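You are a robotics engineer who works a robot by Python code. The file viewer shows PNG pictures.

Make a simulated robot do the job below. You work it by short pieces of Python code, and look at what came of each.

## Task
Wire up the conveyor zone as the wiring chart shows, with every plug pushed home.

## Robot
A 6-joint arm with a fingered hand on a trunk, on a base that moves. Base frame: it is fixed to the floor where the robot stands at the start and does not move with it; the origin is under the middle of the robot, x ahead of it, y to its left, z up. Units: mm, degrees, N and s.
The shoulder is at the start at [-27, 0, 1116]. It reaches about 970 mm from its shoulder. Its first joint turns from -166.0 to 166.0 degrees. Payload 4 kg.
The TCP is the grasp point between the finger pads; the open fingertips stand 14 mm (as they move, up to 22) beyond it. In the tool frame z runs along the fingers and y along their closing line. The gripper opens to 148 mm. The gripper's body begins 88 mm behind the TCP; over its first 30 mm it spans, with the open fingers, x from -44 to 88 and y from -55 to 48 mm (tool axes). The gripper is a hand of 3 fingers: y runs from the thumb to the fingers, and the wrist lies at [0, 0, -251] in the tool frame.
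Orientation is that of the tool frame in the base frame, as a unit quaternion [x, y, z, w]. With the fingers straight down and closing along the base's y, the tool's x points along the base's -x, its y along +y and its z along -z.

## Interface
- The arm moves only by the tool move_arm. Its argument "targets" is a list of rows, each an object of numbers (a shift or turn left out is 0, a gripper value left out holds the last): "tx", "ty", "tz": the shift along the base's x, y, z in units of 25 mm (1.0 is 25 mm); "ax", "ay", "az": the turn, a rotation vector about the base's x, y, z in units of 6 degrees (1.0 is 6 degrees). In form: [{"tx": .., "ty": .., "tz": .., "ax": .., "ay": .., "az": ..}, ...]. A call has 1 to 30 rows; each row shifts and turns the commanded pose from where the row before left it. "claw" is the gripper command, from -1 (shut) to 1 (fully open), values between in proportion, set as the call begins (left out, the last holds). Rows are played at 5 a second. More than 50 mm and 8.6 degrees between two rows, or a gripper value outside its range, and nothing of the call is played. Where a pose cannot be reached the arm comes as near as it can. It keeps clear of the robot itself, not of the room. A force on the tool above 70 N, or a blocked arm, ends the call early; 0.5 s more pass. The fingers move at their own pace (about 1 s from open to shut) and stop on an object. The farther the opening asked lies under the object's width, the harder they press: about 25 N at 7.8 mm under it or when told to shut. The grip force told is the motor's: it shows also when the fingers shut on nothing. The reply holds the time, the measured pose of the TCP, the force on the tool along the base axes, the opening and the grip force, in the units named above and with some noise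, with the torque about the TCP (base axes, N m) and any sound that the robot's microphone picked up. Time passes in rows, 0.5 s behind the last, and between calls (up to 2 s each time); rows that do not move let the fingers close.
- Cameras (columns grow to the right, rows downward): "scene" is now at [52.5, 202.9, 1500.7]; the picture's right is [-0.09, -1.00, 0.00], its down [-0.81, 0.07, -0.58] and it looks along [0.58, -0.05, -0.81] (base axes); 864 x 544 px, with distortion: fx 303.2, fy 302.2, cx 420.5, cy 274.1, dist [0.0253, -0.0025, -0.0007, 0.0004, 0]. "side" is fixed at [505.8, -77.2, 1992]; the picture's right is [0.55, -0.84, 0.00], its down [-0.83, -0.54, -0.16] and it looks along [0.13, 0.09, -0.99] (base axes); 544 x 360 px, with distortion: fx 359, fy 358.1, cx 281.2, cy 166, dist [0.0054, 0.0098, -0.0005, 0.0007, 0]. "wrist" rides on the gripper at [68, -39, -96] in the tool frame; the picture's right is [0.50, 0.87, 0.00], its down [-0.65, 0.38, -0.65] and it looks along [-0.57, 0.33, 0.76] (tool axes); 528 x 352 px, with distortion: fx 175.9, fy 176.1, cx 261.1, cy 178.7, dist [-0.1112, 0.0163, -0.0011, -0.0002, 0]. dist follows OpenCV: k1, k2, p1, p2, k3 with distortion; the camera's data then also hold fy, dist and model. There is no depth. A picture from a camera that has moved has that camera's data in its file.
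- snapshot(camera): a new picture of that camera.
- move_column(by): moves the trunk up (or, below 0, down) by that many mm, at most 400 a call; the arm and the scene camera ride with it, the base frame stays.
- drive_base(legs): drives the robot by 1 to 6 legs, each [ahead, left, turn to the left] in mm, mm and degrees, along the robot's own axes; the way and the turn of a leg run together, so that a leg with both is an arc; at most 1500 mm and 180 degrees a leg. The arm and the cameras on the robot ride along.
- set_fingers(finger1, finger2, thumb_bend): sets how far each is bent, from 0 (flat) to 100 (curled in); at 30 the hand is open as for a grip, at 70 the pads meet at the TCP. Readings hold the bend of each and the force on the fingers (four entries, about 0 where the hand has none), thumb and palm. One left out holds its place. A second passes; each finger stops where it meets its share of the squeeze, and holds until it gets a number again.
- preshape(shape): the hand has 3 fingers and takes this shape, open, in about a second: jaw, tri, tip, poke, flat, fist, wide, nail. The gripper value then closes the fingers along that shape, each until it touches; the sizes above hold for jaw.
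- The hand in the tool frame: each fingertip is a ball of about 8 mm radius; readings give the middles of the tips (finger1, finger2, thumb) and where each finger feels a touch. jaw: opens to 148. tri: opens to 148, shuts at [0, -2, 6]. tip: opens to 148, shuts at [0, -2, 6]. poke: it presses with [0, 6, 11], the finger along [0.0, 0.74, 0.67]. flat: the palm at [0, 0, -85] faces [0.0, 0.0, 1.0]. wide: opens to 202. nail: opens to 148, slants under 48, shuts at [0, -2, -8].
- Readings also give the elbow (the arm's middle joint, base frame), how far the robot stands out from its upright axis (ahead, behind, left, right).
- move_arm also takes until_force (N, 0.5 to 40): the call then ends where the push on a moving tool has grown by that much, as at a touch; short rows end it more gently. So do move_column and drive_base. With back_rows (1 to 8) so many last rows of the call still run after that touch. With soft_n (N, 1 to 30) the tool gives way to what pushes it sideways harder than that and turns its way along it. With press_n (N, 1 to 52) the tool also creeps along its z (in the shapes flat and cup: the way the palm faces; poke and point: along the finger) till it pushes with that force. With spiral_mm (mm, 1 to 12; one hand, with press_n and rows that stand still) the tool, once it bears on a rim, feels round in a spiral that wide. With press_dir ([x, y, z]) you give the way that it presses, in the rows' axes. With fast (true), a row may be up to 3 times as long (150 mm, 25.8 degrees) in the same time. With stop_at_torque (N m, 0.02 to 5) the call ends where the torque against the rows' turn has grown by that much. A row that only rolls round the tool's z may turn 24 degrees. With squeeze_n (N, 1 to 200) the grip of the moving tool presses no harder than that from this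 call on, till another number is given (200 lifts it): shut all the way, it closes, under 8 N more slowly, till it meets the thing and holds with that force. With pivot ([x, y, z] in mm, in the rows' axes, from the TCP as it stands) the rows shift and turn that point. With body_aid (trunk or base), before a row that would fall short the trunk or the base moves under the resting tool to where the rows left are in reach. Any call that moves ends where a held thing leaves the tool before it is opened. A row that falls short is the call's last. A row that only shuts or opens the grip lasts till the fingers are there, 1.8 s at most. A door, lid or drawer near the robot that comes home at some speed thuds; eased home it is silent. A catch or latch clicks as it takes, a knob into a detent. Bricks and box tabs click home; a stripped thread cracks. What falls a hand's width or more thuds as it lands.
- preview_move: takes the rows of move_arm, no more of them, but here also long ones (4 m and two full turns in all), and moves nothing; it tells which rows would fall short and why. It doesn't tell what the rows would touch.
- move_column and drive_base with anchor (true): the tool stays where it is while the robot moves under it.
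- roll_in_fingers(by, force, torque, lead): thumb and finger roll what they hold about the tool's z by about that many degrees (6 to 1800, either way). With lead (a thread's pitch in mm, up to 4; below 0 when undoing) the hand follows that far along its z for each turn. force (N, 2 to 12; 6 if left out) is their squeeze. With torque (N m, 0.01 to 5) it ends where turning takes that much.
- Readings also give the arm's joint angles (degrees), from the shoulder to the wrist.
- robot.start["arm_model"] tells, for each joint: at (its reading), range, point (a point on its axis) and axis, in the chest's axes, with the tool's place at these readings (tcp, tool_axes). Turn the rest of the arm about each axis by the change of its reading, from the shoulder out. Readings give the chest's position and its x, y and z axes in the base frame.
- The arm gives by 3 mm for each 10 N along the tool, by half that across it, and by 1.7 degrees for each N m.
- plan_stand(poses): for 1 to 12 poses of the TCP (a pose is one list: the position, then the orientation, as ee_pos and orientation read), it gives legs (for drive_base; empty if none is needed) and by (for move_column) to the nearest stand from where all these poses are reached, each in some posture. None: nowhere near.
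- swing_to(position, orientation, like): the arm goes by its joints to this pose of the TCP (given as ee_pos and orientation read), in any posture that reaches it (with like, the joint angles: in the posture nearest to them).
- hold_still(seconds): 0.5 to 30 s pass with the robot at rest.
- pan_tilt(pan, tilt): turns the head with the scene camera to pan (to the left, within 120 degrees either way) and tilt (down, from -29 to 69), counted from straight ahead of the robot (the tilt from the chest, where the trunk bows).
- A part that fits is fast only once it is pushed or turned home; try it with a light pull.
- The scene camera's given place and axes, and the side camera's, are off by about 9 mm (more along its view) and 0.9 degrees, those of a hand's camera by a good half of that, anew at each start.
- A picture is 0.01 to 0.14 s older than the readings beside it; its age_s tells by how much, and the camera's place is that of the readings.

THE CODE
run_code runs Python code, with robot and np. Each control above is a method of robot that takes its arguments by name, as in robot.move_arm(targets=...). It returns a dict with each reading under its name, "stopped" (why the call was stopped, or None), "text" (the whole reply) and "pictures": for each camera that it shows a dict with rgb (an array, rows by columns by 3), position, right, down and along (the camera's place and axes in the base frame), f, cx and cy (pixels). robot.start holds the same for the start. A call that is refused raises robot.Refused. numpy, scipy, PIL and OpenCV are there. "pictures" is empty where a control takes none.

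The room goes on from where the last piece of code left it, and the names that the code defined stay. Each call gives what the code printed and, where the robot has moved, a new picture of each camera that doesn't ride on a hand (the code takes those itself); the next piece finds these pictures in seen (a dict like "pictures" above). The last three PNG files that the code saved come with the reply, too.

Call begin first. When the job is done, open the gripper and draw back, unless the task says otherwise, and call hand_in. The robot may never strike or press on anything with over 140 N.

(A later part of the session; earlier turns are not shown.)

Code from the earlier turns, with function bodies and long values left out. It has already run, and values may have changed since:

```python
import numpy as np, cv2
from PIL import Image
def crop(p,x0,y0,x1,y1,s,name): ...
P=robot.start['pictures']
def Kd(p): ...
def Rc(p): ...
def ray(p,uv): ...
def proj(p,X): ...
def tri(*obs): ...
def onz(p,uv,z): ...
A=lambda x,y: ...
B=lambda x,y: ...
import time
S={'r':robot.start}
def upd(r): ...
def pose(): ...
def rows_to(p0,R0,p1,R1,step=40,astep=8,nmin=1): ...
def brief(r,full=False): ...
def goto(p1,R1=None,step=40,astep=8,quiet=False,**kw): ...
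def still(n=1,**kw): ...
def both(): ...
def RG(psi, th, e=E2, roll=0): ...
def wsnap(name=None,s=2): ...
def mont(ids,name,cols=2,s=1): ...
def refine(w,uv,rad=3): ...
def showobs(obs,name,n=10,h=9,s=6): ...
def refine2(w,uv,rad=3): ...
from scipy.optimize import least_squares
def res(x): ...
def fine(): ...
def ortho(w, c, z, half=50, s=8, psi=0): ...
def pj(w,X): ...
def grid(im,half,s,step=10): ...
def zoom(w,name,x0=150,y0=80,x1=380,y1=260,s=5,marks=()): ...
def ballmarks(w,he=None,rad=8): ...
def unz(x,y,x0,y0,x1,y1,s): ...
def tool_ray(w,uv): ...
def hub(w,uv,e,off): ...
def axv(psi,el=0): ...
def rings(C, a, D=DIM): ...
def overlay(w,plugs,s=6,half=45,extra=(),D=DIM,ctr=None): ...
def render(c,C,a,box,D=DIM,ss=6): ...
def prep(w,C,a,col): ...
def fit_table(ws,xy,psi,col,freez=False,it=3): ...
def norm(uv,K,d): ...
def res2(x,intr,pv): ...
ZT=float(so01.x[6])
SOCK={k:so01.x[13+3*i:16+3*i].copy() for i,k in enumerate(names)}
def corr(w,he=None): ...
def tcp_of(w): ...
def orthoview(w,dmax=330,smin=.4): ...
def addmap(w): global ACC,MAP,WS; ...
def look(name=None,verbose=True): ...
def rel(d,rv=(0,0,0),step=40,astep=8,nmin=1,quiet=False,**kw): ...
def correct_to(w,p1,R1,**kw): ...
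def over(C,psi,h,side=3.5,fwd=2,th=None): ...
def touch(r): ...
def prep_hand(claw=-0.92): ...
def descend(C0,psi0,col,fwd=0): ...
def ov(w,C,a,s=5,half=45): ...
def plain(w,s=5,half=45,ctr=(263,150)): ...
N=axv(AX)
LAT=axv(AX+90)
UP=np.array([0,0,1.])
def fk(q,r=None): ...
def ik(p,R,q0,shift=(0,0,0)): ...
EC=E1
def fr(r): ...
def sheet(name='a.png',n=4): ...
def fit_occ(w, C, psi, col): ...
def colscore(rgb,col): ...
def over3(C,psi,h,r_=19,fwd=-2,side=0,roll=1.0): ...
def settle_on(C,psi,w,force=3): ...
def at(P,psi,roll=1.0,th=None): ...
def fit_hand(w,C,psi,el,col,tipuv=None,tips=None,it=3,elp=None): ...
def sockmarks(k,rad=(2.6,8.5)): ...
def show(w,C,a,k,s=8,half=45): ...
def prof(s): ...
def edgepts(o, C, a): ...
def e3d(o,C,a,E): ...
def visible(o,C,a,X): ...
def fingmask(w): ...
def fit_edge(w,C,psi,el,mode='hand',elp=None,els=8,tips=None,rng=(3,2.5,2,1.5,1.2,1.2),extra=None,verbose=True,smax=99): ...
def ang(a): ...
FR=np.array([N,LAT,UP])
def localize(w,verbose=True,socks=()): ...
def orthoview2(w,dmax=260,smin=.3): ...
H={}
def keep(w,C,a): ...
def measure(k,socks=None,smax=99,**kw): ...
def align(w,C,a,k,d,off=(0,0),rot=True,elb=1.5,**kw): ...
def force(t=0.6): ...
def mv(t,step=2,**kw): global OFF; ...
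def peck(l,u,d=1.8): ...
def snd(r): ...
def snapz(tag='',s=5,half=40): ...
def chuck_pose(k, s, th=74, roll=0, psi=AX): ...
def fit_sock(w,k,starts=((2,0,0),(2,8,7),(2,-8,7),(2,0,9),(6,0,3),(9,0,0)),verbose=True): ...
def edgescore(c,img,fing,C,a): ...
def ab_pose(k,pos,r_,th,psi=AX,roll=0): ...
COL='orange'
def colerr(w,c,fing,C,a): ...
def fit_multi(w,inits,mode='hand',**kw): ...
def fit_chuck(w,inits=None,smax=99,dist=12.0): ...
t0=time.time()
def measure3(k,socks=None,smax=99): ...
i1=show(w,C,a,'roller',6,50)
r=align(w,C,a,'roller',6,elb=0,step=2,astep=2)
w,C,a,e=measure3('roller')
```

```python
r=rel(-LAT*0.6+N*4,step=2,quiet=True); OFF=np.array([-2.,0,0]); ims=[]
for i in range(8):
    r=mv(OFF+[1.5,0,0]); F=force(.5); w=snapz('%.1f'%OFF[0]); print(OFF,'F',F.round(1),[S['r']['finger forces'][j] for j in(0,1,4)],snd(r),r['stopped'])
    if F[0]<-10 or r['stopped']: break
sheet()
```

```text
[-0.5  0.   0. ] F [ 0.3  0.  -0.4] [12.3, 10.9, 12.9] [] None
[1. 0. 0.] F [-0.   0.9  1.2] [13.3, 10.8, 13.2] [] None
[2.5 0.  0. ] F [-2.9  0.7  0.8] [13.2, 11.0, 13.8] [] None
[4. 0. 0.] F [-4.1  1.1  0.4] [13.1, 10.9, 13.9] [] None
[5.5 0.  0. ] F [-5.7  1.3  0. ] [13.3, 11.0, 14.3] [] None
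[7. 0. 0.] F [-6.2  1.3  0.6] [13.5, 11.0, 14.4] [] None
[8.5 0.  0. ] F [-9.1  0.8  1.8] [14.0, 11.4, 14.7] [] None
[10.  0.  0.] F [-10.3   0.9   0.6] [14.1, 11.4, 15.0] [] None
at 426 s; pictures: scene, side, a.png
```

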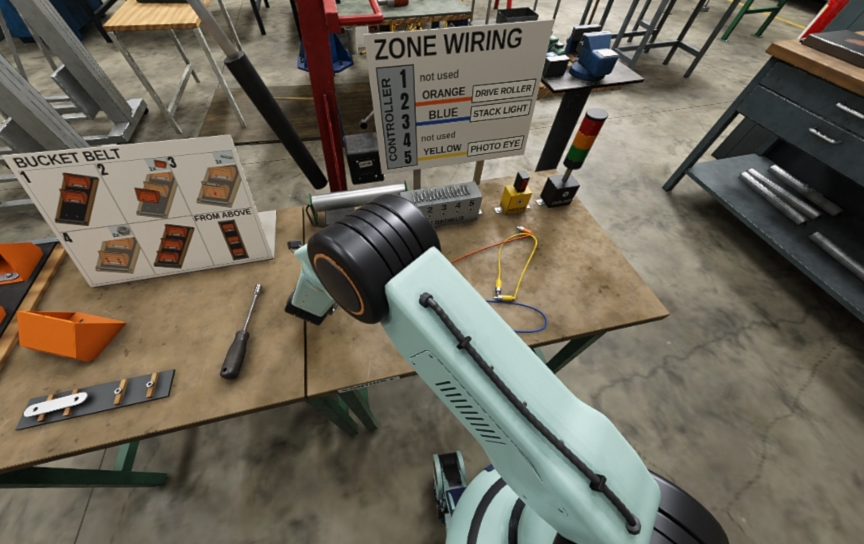

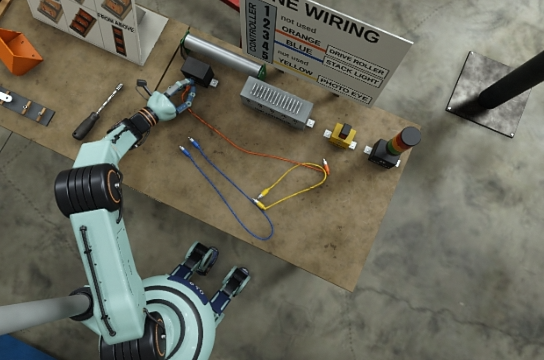

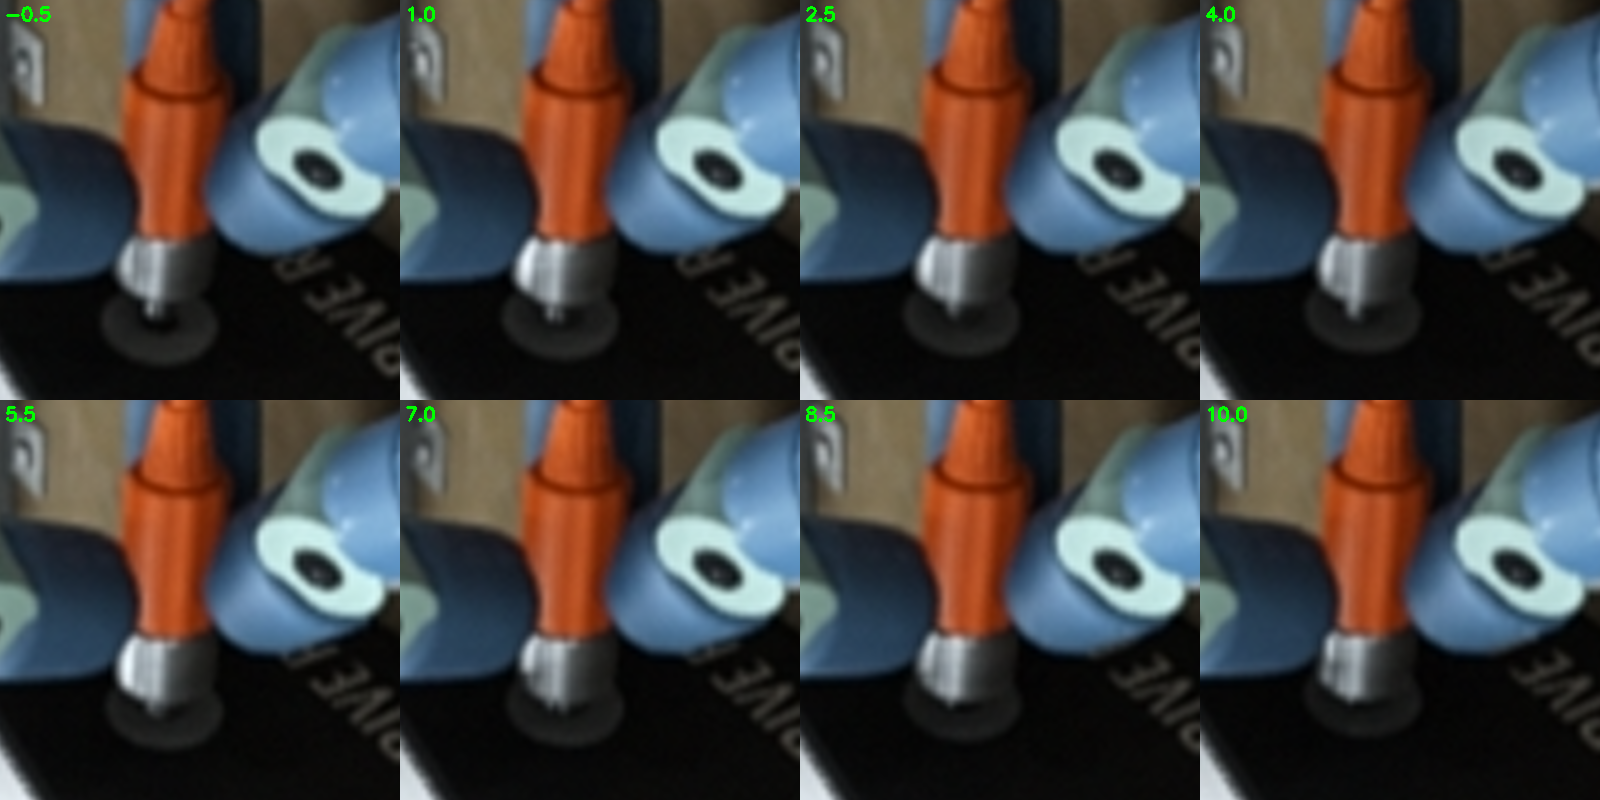

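```python
ims=[]
for i in range(8):
    r=mv(OFF+[1.5,0,0]); t1=r['text']; F=force(.5); w=snapz('%.1f'%OFF[0]); print(OFF,'F',F.round(1),[S['r']['finger forces'][j] for j in(0,1,4)],snd(r),r['stopped'], r.get('sound'), set(r.keys())-set(robot.start.keys()))
    if F[0]<-19 or r['stopped']: break
sheet()
```

```text
[11.5  0.   0. ] F [-13.6   1.2   1.6] [15.9, 11.9, 15.4] [] None None {'touch', "joints allow a turn about the tool's z of"}
[13.  0.  0.] F [-10.1   1.6   0.6] [14.6, 11.4, 15.6] ['heard: snap'] None None {'heard', 'touch', "joints allow a turn about the tool's z of"}
[14.5  0.   0. ] F [-10.7   0.6   1. ] [15.3, 11.6, 15.5] [] None None {'touch', "joints allow a turn about the tool's z of"}
[16.  0.  0.] F [-13.    1.    0.4] [15.2, 11.8, 16.0] [] None None {'touch', "joints allow a turn about the tool's z of"}
[17.5  0.   0. ] F [-17.5   0.3  -0.6] [16.8, 12.8, 16.8] [] None None {'touch', "joints allow a turn about the tool's z of"}
[19.  0.  0.] F [-19.8   0.5  -0.1] [17.8, 12.9, 17.6] [] None None {'touch', "joints allow a turn about the tool's z of"}
at 435 s; pictures: scene, side, a.png
```

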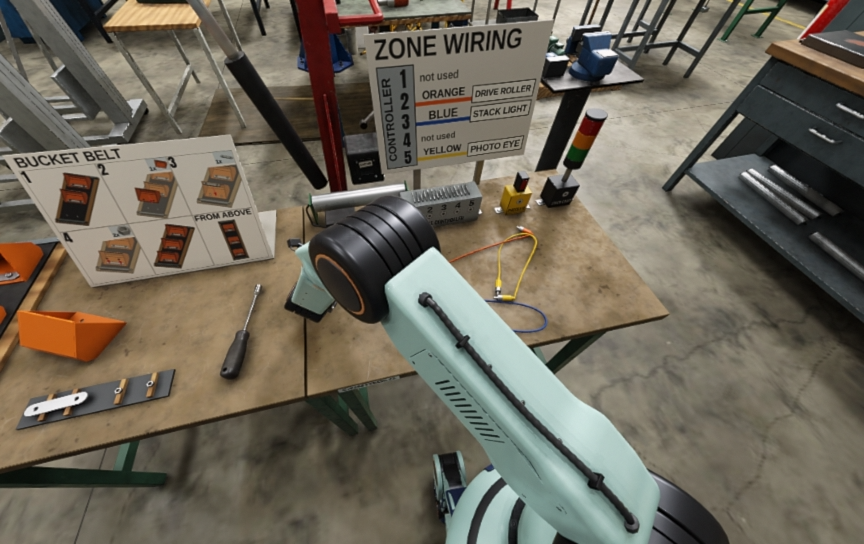

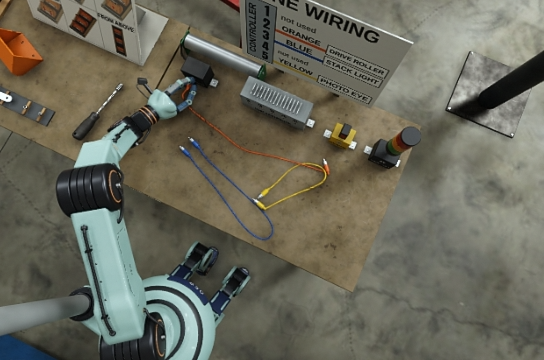

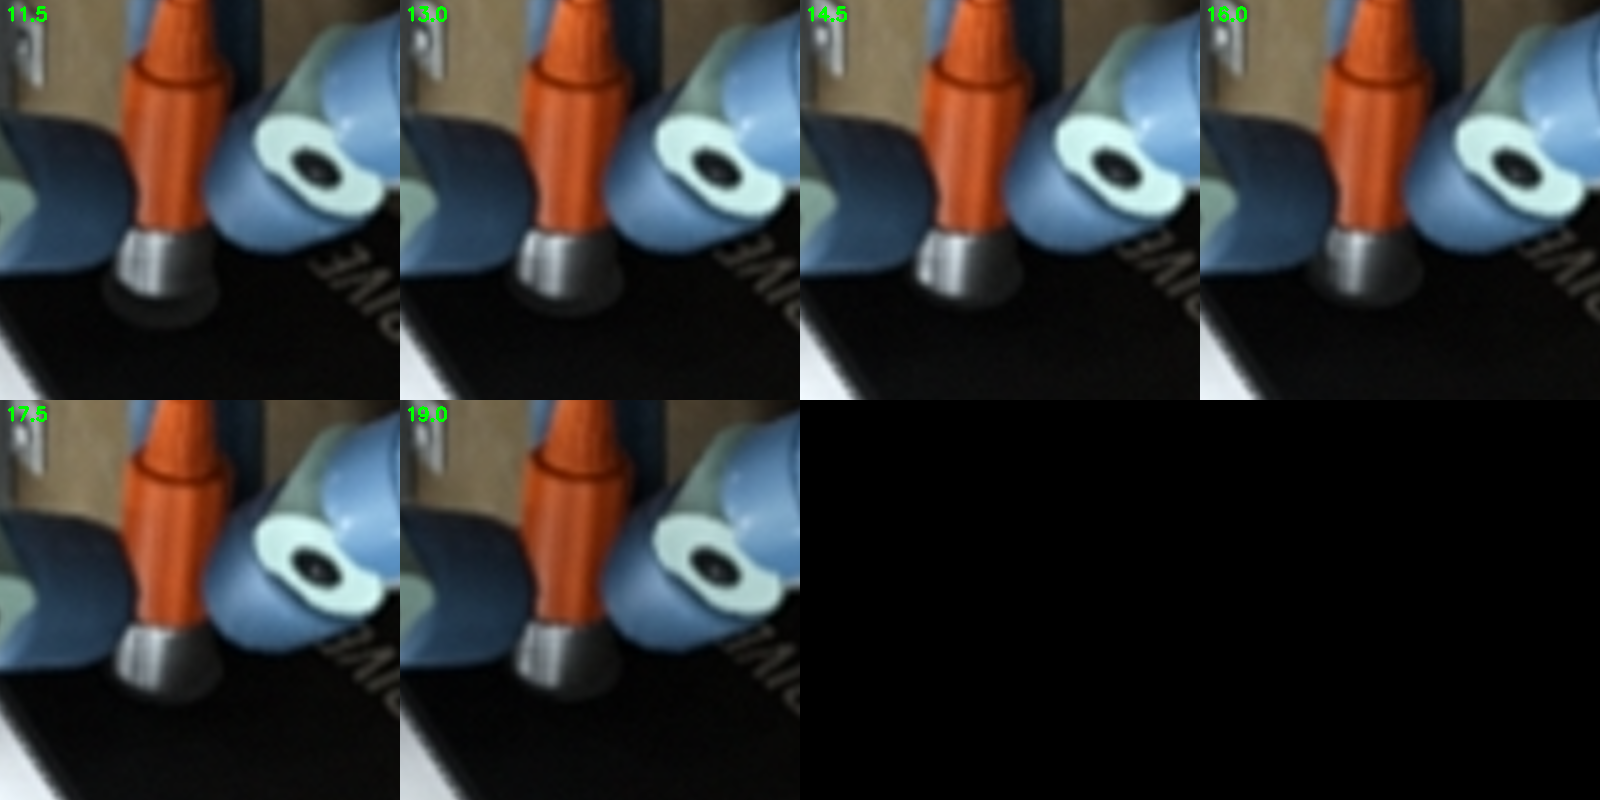

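```python
for d in (-5,-3,-1.5,-1.5):
    r=mv(OFF+[d,0,0]); F=force(.5); print(OFF,F.round(1),r.get('heard'))
    if F[0]>2: break
r=mv(OFF+[F[0]/2.5,0,0]); print(force(.5).round(1))
r=still(3,claw=-0.45); fr(r)
w=look('w.png'); C,a,d=fit_sock(w,'roller',((10,0,0),(8,0,0),(10,3,3))); Image.fromarray(show(w,C,a,'roller',7,50)).save('a.png')
```

```text
[14.  0.  0.] [-9.   2.  -0.5] None
[11.  0.  0.] [-3.9  2.3 -0.1] None
[9.5 0.  0. ] [-0.2  2.3 -0. ] None
[8. 0. 0.] [2.5 2.3 0.2] None
[ 0.9  2.9 -0.4]
441.4 F [0.2, -0.9, -0.1] ff [0.1, 0.1, 0.0] [[24.9, 13.5, 5.6], [-24.6, 15.3, 6.5], [0.0, -27.7, 5.6]] None
loc n 3 [] e [ 0.54 -0.04  0.06 -0.06 -0.05  0.05] sock res []
roller pin depth 9.9 psi 12.2 el 2.7 score 2.21
at 442 s; pictures: scene, side, w.png, a.png
```

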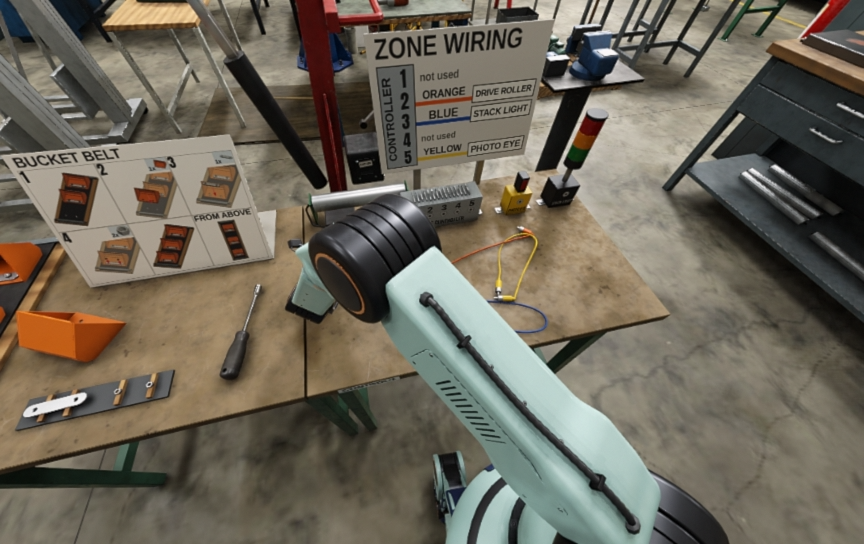

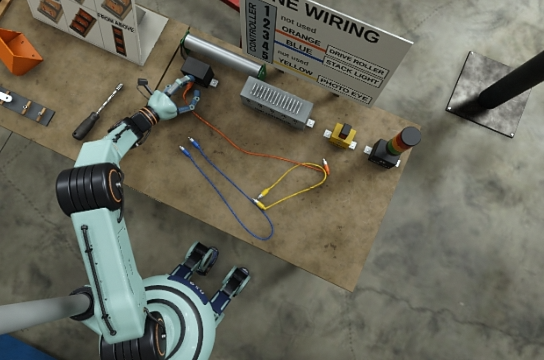

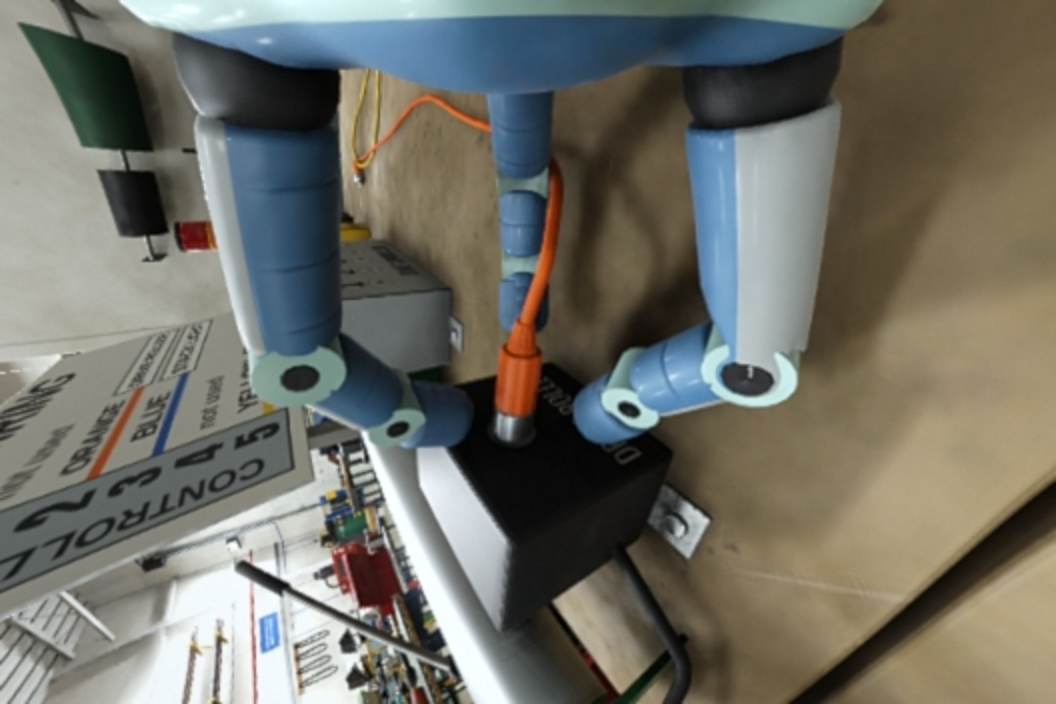

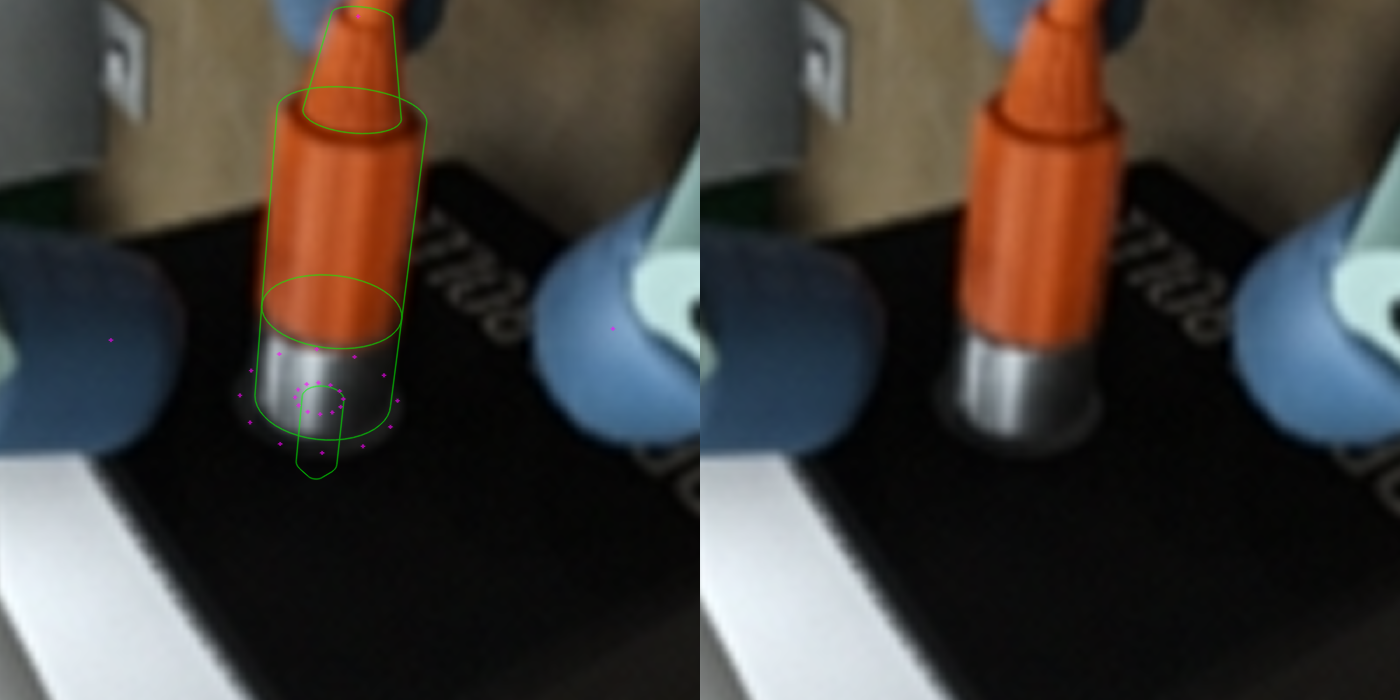

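```python
r=rel(UP*25-N*5,step=5,quiet=True,claw=-0.3,until_force=3); fr(r)
r=rel(UP*60-N*20,step=15,quiet=True); 
r=goto([640,250,1010],RG(20,55,EC),step=30,quiet=True)
r=goto([690,-20,960],RG(20,50,EC),step=30,claw=0.2)
w=look('w.png')
Image.fromarray(grid(ortho(w,[680,-50],ZT+5,120,4,0),120,4,20)).save('a.png')
```

```text
443.5 F [-0.4, -0.1, -0.1] ff [0.0, 0.1, 0.0] [[28.8, 17.0, 5.1], [-29.1, 17.3, 6.6], [0.4, -33.9, 6.4]] None
t 449.0 pos [691.1, -19.3, 959.8] q [0.821, 0.383, 0.421, 0.036] F [-0.1, -0.7, 0.6] T [-0.01, 0.01, 0.03] w 87.2 gf 0.2 stop None
loc n 187 [] e [ 0.09  0.25  1.34  0.03 -0.01 -0.01] sock res []
at 449 s; pictures: scene, side, w.png, a.png
```

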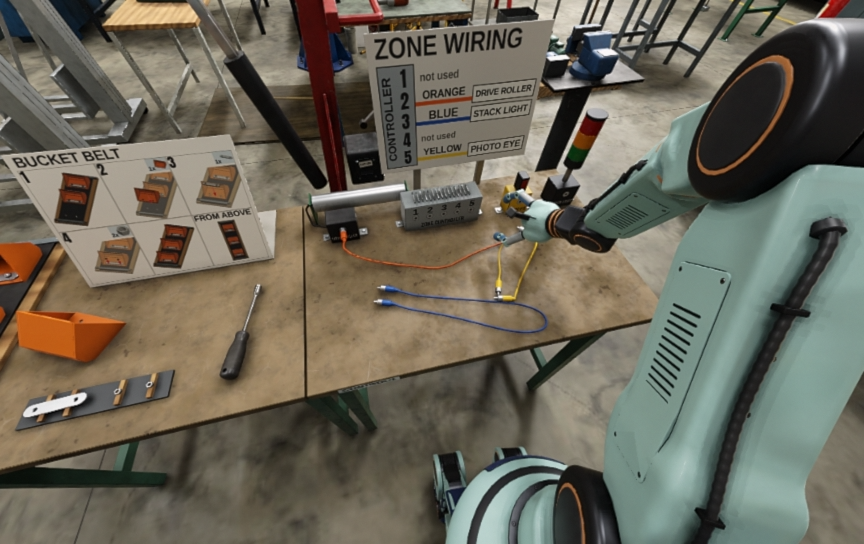

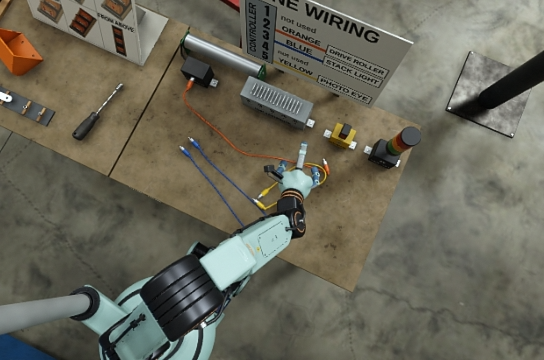

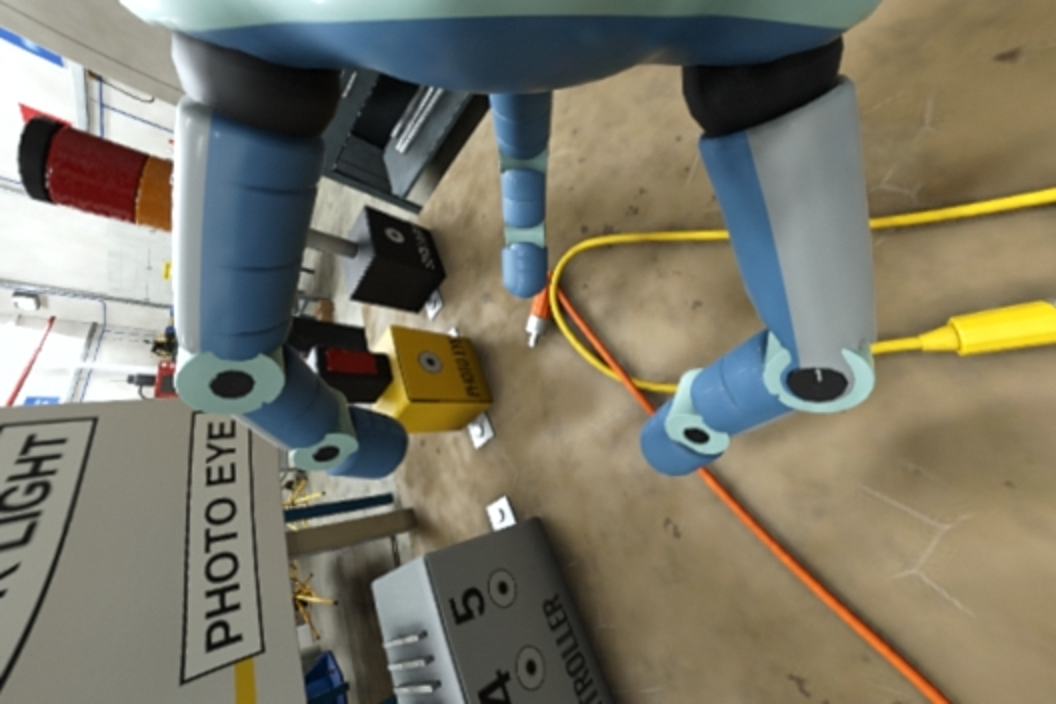

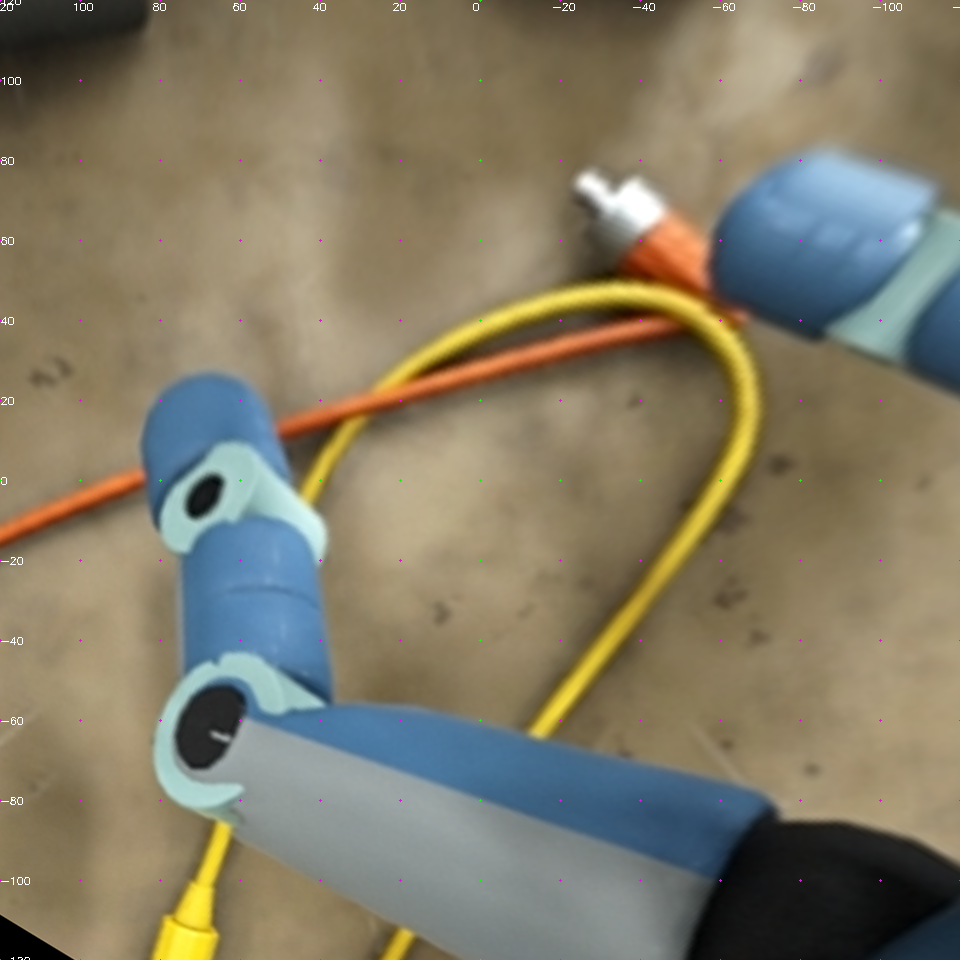

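```python
r=goto([590,-30,960],RG(60,45,EC),step=25,claw=0.2)
w=look('w.png')
Image.fromarray(grid(ortho(w,[545,0],ZT+7,80,6,0),80,6,10)).save('a.png')
```

```text
t 451.1 pos [589.0, -30.5, 959.2] q [0.655, 0.652, 0.369, -0.094] F [-0.2, 0.6, -0.2] T [0.03, 0.01, 0.0] w 87.6 gf 0.0 stop None
loc n 70 [] e [-0.45  0.03 -1.42  0.02 -0.04 -0.02] sock res []
at 452 s; pictures: scene, side, w.png, a.png
```

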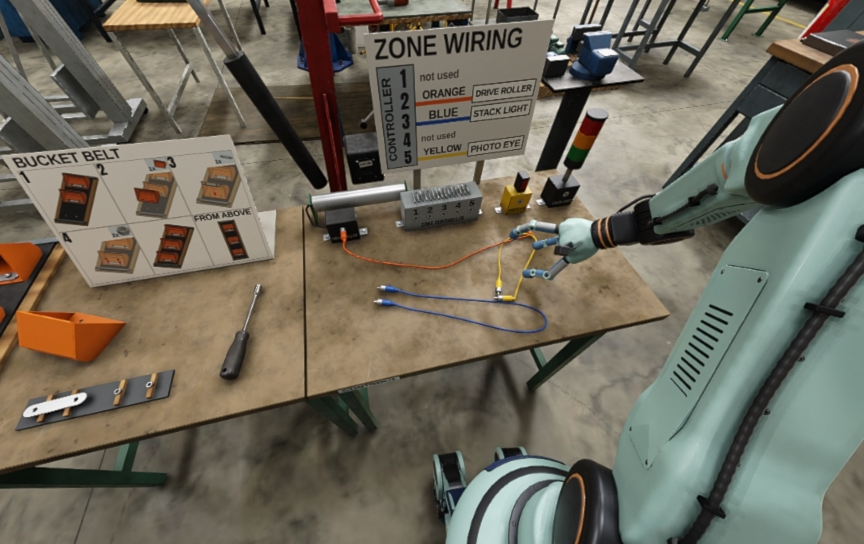

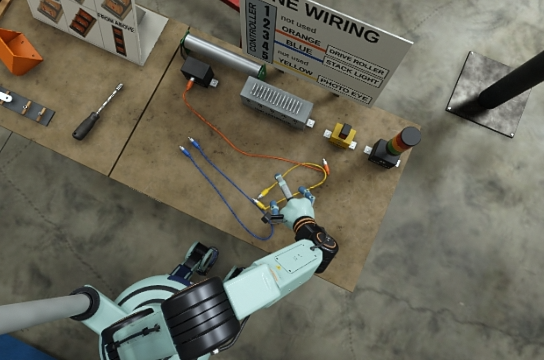

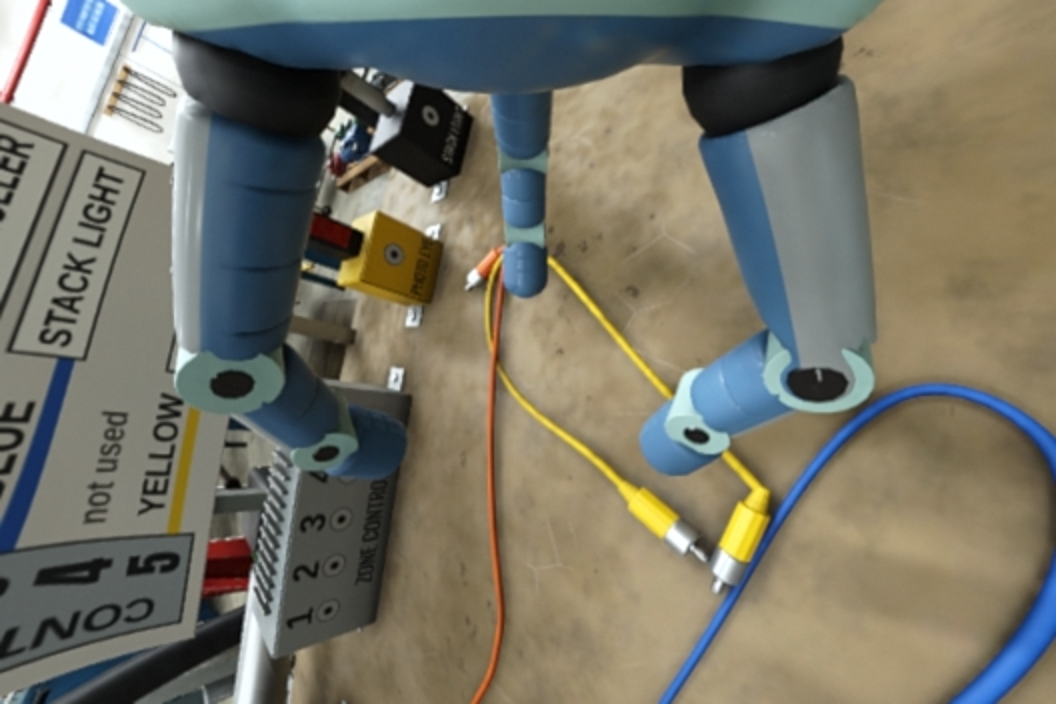

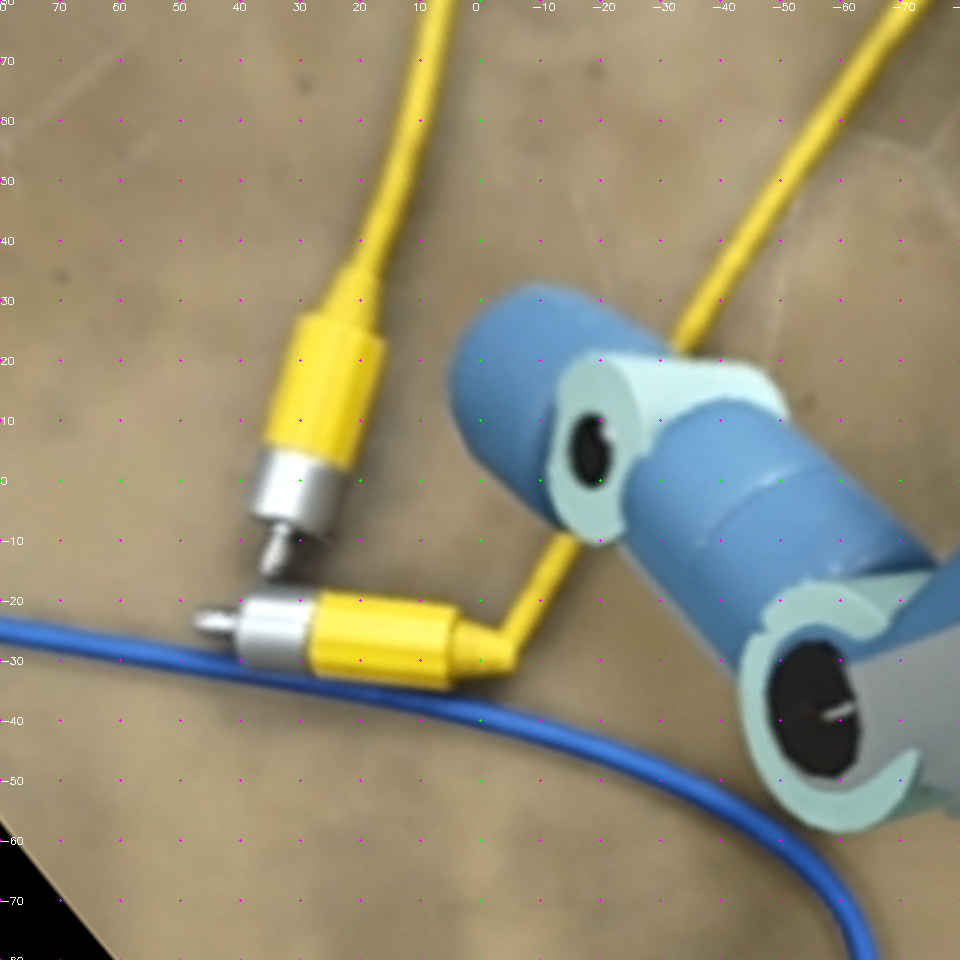

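```python
COL='yellow'
Cy,ay=fit_edge(w,[519,16.5,ZT+7.3],84,0,'table'); Cy1,ay1=fit_edge(w,[560,26,ZT+7.3],165,0,'table')
r=still(2,claw=-0.6)
def tip_pose(P_,R,i): return np.array(P_,float)-R.apply(S['r']['fingertips'][i]),R
Rs=RG(84,28,EC,roll=-22)
print([Rs.apply(t).round(0) for t in S['r']['fingertips']])
goto(*tip_pose([541,72,920],Rs,2),step=20,astep=6); goto(*tip_pose([541,72,878],Rs,2),step=10,quiet=True)
w=look(); r=correct_to(w,*tip_pose([541,72,864],Rs,2),step=1.2,until_force=1.5); print(touch(r))
rel([0,0,0.4],quiet=True); r=rel([-48,0,0],step=5,until_force=4); rel([5,0,25],step=8,quiet=True); rel([25,-25,30],step=15,quiet=True)
w=look('w.png')
Image.fromarray(grid(ortho(w,[520,20],ZT+7,80,6,0),80,6,10)).save('a.png')
```

```text
C [517.95  14.81 868.28] psi 83.5 el -0.0 tips axial [-67.3 -30.5] dist [131.2, 75.2] up [69.3 69. ] n 149 rms 0.39 sd [0.1 0.1 0.1 0.3 0.2]
C [559.01  25.71 868.27] psi 162.6 el -0.0 tips axial [-86.3   0.9] dist [96.8, 83.5] up [69.3 69. ] n 189 rms 0.42 sd [0.1 0.1 0.1 0.4 0.2]
[array([ 0., 23.,  5.]), array([22., -9., -1.]), array([-14.,  -6., -17.])]
t 454.8 pos [554.9, 77.6, 936.3] q [0.476, 0.827, 0.293, 0.056] F [0.3, -0.5, -1.0] T [0.02, 0.01, 0.02] w 28.8 gf 0.1 stop None
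loc n 83 [] e [-0.2   0.97 -0.49  0.01 -0.1  -0.06] sock res []
t 459.6 pos [554.1, 77.3, 885.4] q [0.481, 0.824, 0.295, 0.055] F [0.1, -0.6, 1.2] T [-0.01, -0.03, 0.01] w 29.6 gf 0.1 stop stopped in row 12: the force on the tool changed by as much as was asked; the commanded pose now lies on the row's line, as far along as the tool got
['touch: [-, -, [-5.1, -24.0, 14.6]]']
t 462.3 pos [506.7, 77.7, 886.8] q [0.481, 0.824, 0.294, 0.056] F [0.9, 0.3, 0.5] T [-0.01, 0.03, 0.01] w 29.1 gf 0.0 stop None
loc n 86 [] e [-1.06  1.62 -0.8   0.09 -0.02  0.04] sock res []
at 466 s; pictures: scene, side, w.png, a.png
```

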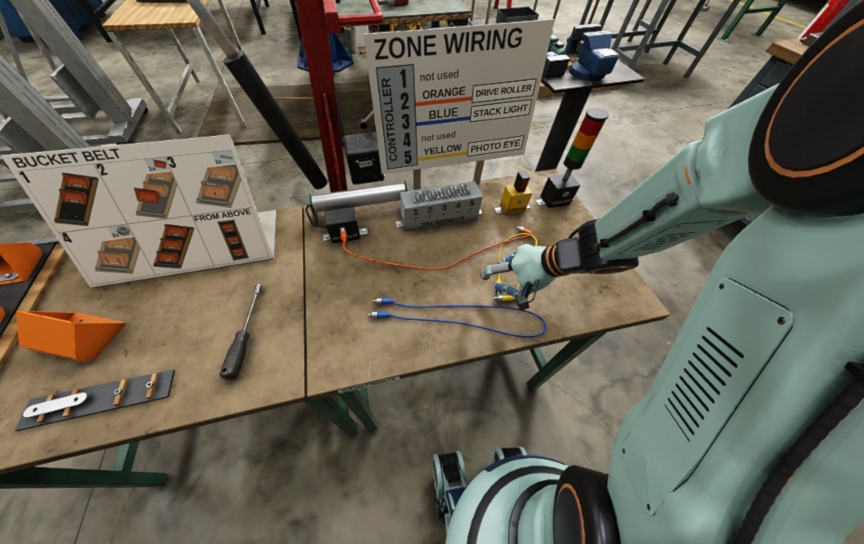

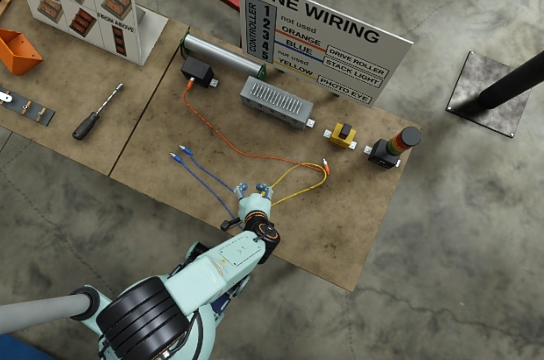

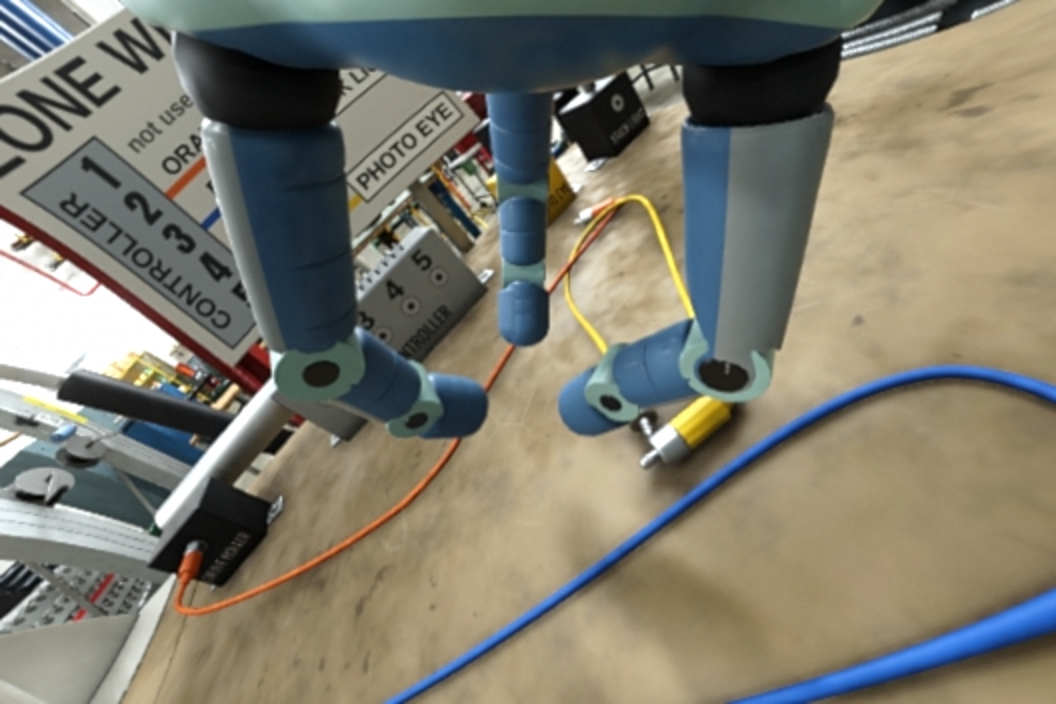

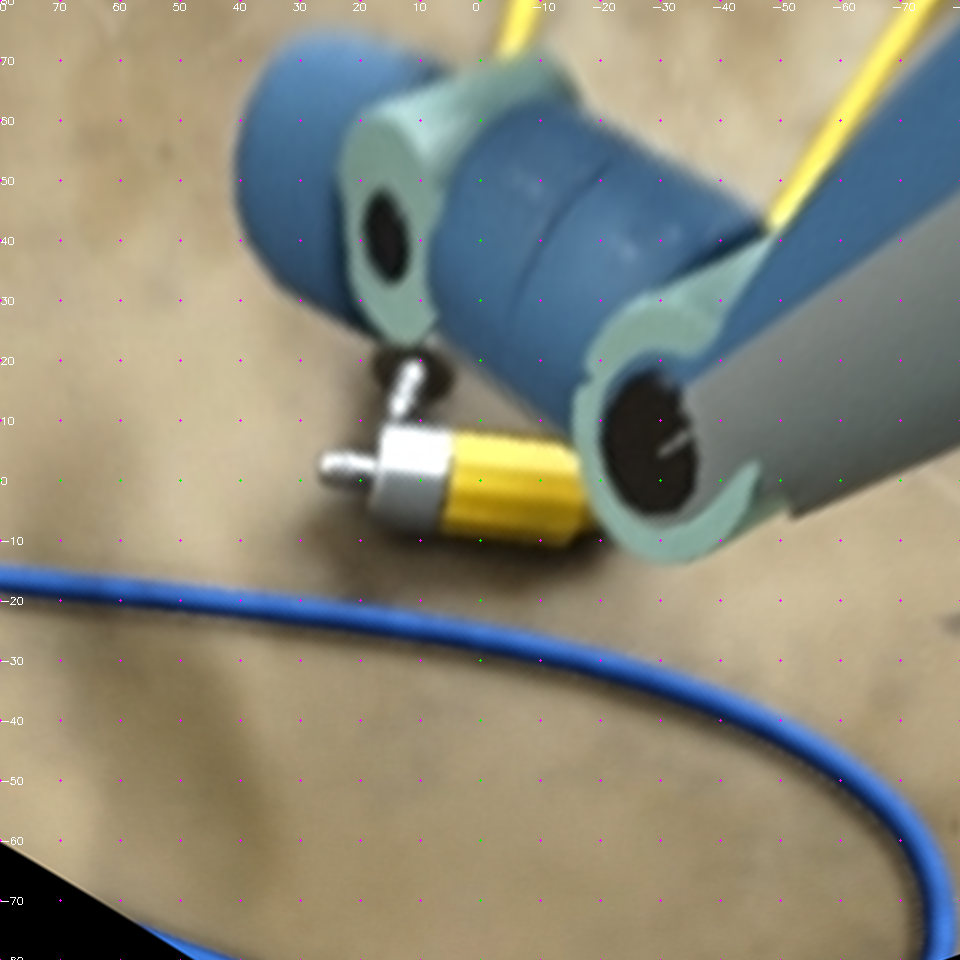

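```python
TH=50
def pinch(C,psi,fwd=-2,num=67.3):
    r=still(2,claw=-0.62,squeeze_n=200)
    goto(*over3(C,psi,45,18,fwd),step=20,astep=6,quiet=True); w=look(verbose=False)
    correct_to(w,*over3(C,psi,12,18,fwd),step=8,quiet=True); w=look(verbose=False)
    correct_to(w,*over3(C,psi,5.5,18,fwd),step=3,quiet=True); w=look(verbose=False); fr(S['r'])
    C2,a2=fit_edge(w,C,psi,0,'table'); ims.append(ov(w,C2,a2,4,50))
    if np.linalg.norm(C2-C)<4: C,psi=C2,ang(a2)[0]
    return close_on(C,psi,w,fwd,num)
def close_on(C,psi,w,fwd=-2,num=67.3):
    correct_to(w,*over3(C,psi,3,18,fwd),step=2,quiet=True)
    r=upd(robot.set_fingers(finger1=64,finger2=64.8,thumb_bend=64.8)); fr(r)
    r=rel([0,0,-6],step=.8,until_force=3,quiet=True); fr(r); print(touch(r))
    r=upd(robot.set_fingers(finger2=num,thumb_bend=num)); fr(r)
    r=upd(robot.hold_still(seconds=1)); fr(r)
    w=look(verbose=False); p,R=tcp_of(w); print('tips z',(p+R.apply(w['tips']))[:,2]); ims.append(ov(w,C,axv(psi),4,50))
    return C,psi,w
Cy,ay=fit_edge(w,[519,14.5,ZT+7.3],84,0,'table')
ims=[]; C0,psi0,w=pinch(Cy,ang(ay)[0]); sheet(n=2)
```

```text
C [518.12  15.23 868.28] psi 83.2 el 0.0 tips axial [32.7 32.3] dist [79.0, 55.1] up [70.3 55.1] n 164 rms 0.33 sd [0.1 0.1 0.1 0.4 0.2]
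472.4 F [0.2, -0.1, 0.4] ff [0.0, 0.0, 0.0] [[19.7, 11.6, 5.7], [-19.5, 11.4, 6.5], [0.4, -22.6, 5.6]] None
C [518.57  14.47 868.3 ] psi 84.3 el 0.0 tips axial [-3.3 -3.1] dist [20.2, 20.8] up [4.9 6.4] n 141 rms 0.39 sd [0.1 0.1 0.1 0.4 0.2]
474.0 F [-0.7, 0.0, 1.6] ff [0.0, 0.0, 0.1] [[17.0, 10.2, 6.7], [-17.4, 9.7, 4.8], [-0.6, -18.7, 5.8]] None
475.4 F [-0.6, -0.7, 1.2] ff [0.0, 0.0, 0.1] [[17.0, 10.2, 6.7], [-17.4, 9.7, 4.8], [-0.2, -17.8, 5.5]] stopped in row 3: the force on the tool changed by as much as was asked; the commanded pose now lies on the row's line, as far along as the tool got
[]
476.7 F [0.2, -0.6, -0.2] ff [0.1, 3.7, 4.1] [[17.0, 10.2, 6.7], [-9.0, 6.6, 6.5], [0.5, -14.1, 6.7]] None
477.9 F [-0.2, -0.6, -0.4] ff [0.0, 4.1, 4.1] [[17.0, 10.2, 6.7], [-11.5, 7.4, 6.8], [0.5, -14.1, 6.7]] None
tips z [892.35 872.16 872.32]
at 479 s; pictures: scene, side, a.png
```

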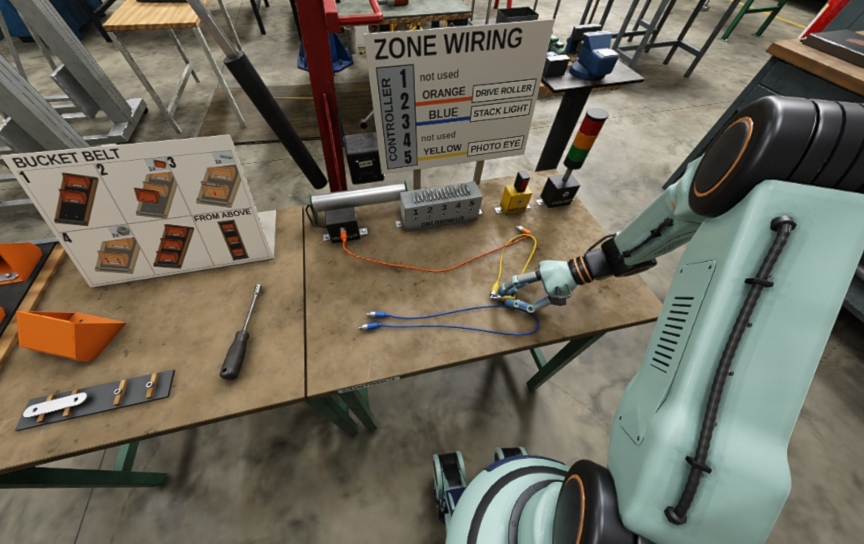

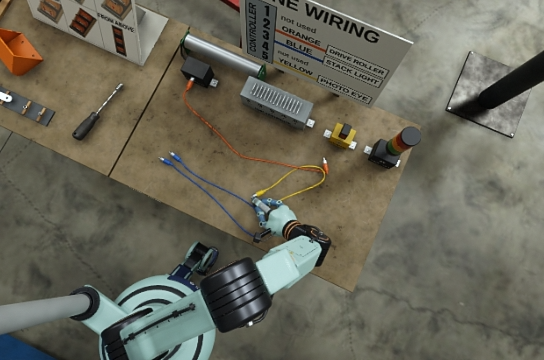

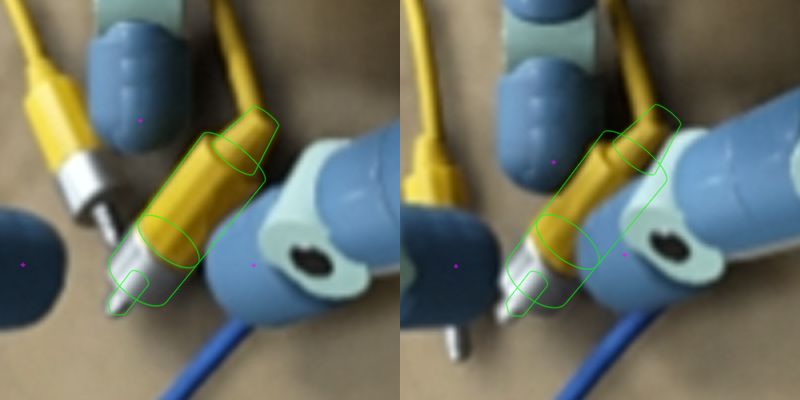

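```python
Image.fromarray(w['rgb'][::-1,::-1]).resize((1056,704),Image.BICUBIC).save('w.png')
C,a=fit_multi(w,[(C0+UP*u,psi0,0) for u in (0,2)],'hand',elp=0)
Image.fromarray(ov(w,C,a,8,45)).save('a.png')
```

```text
scores [1.94, 1.94]
C [517.51  15.6  869.98] psi 85.3 el 4.2 tips axial [-0.1  0.1] dist [12.6, 12.4] up [2.2 2.3] n 110 rms 0.36 sd [0.5 0.3 0.6 0.8 1.1]
at 479 s; pictures: w.png, a.png
```

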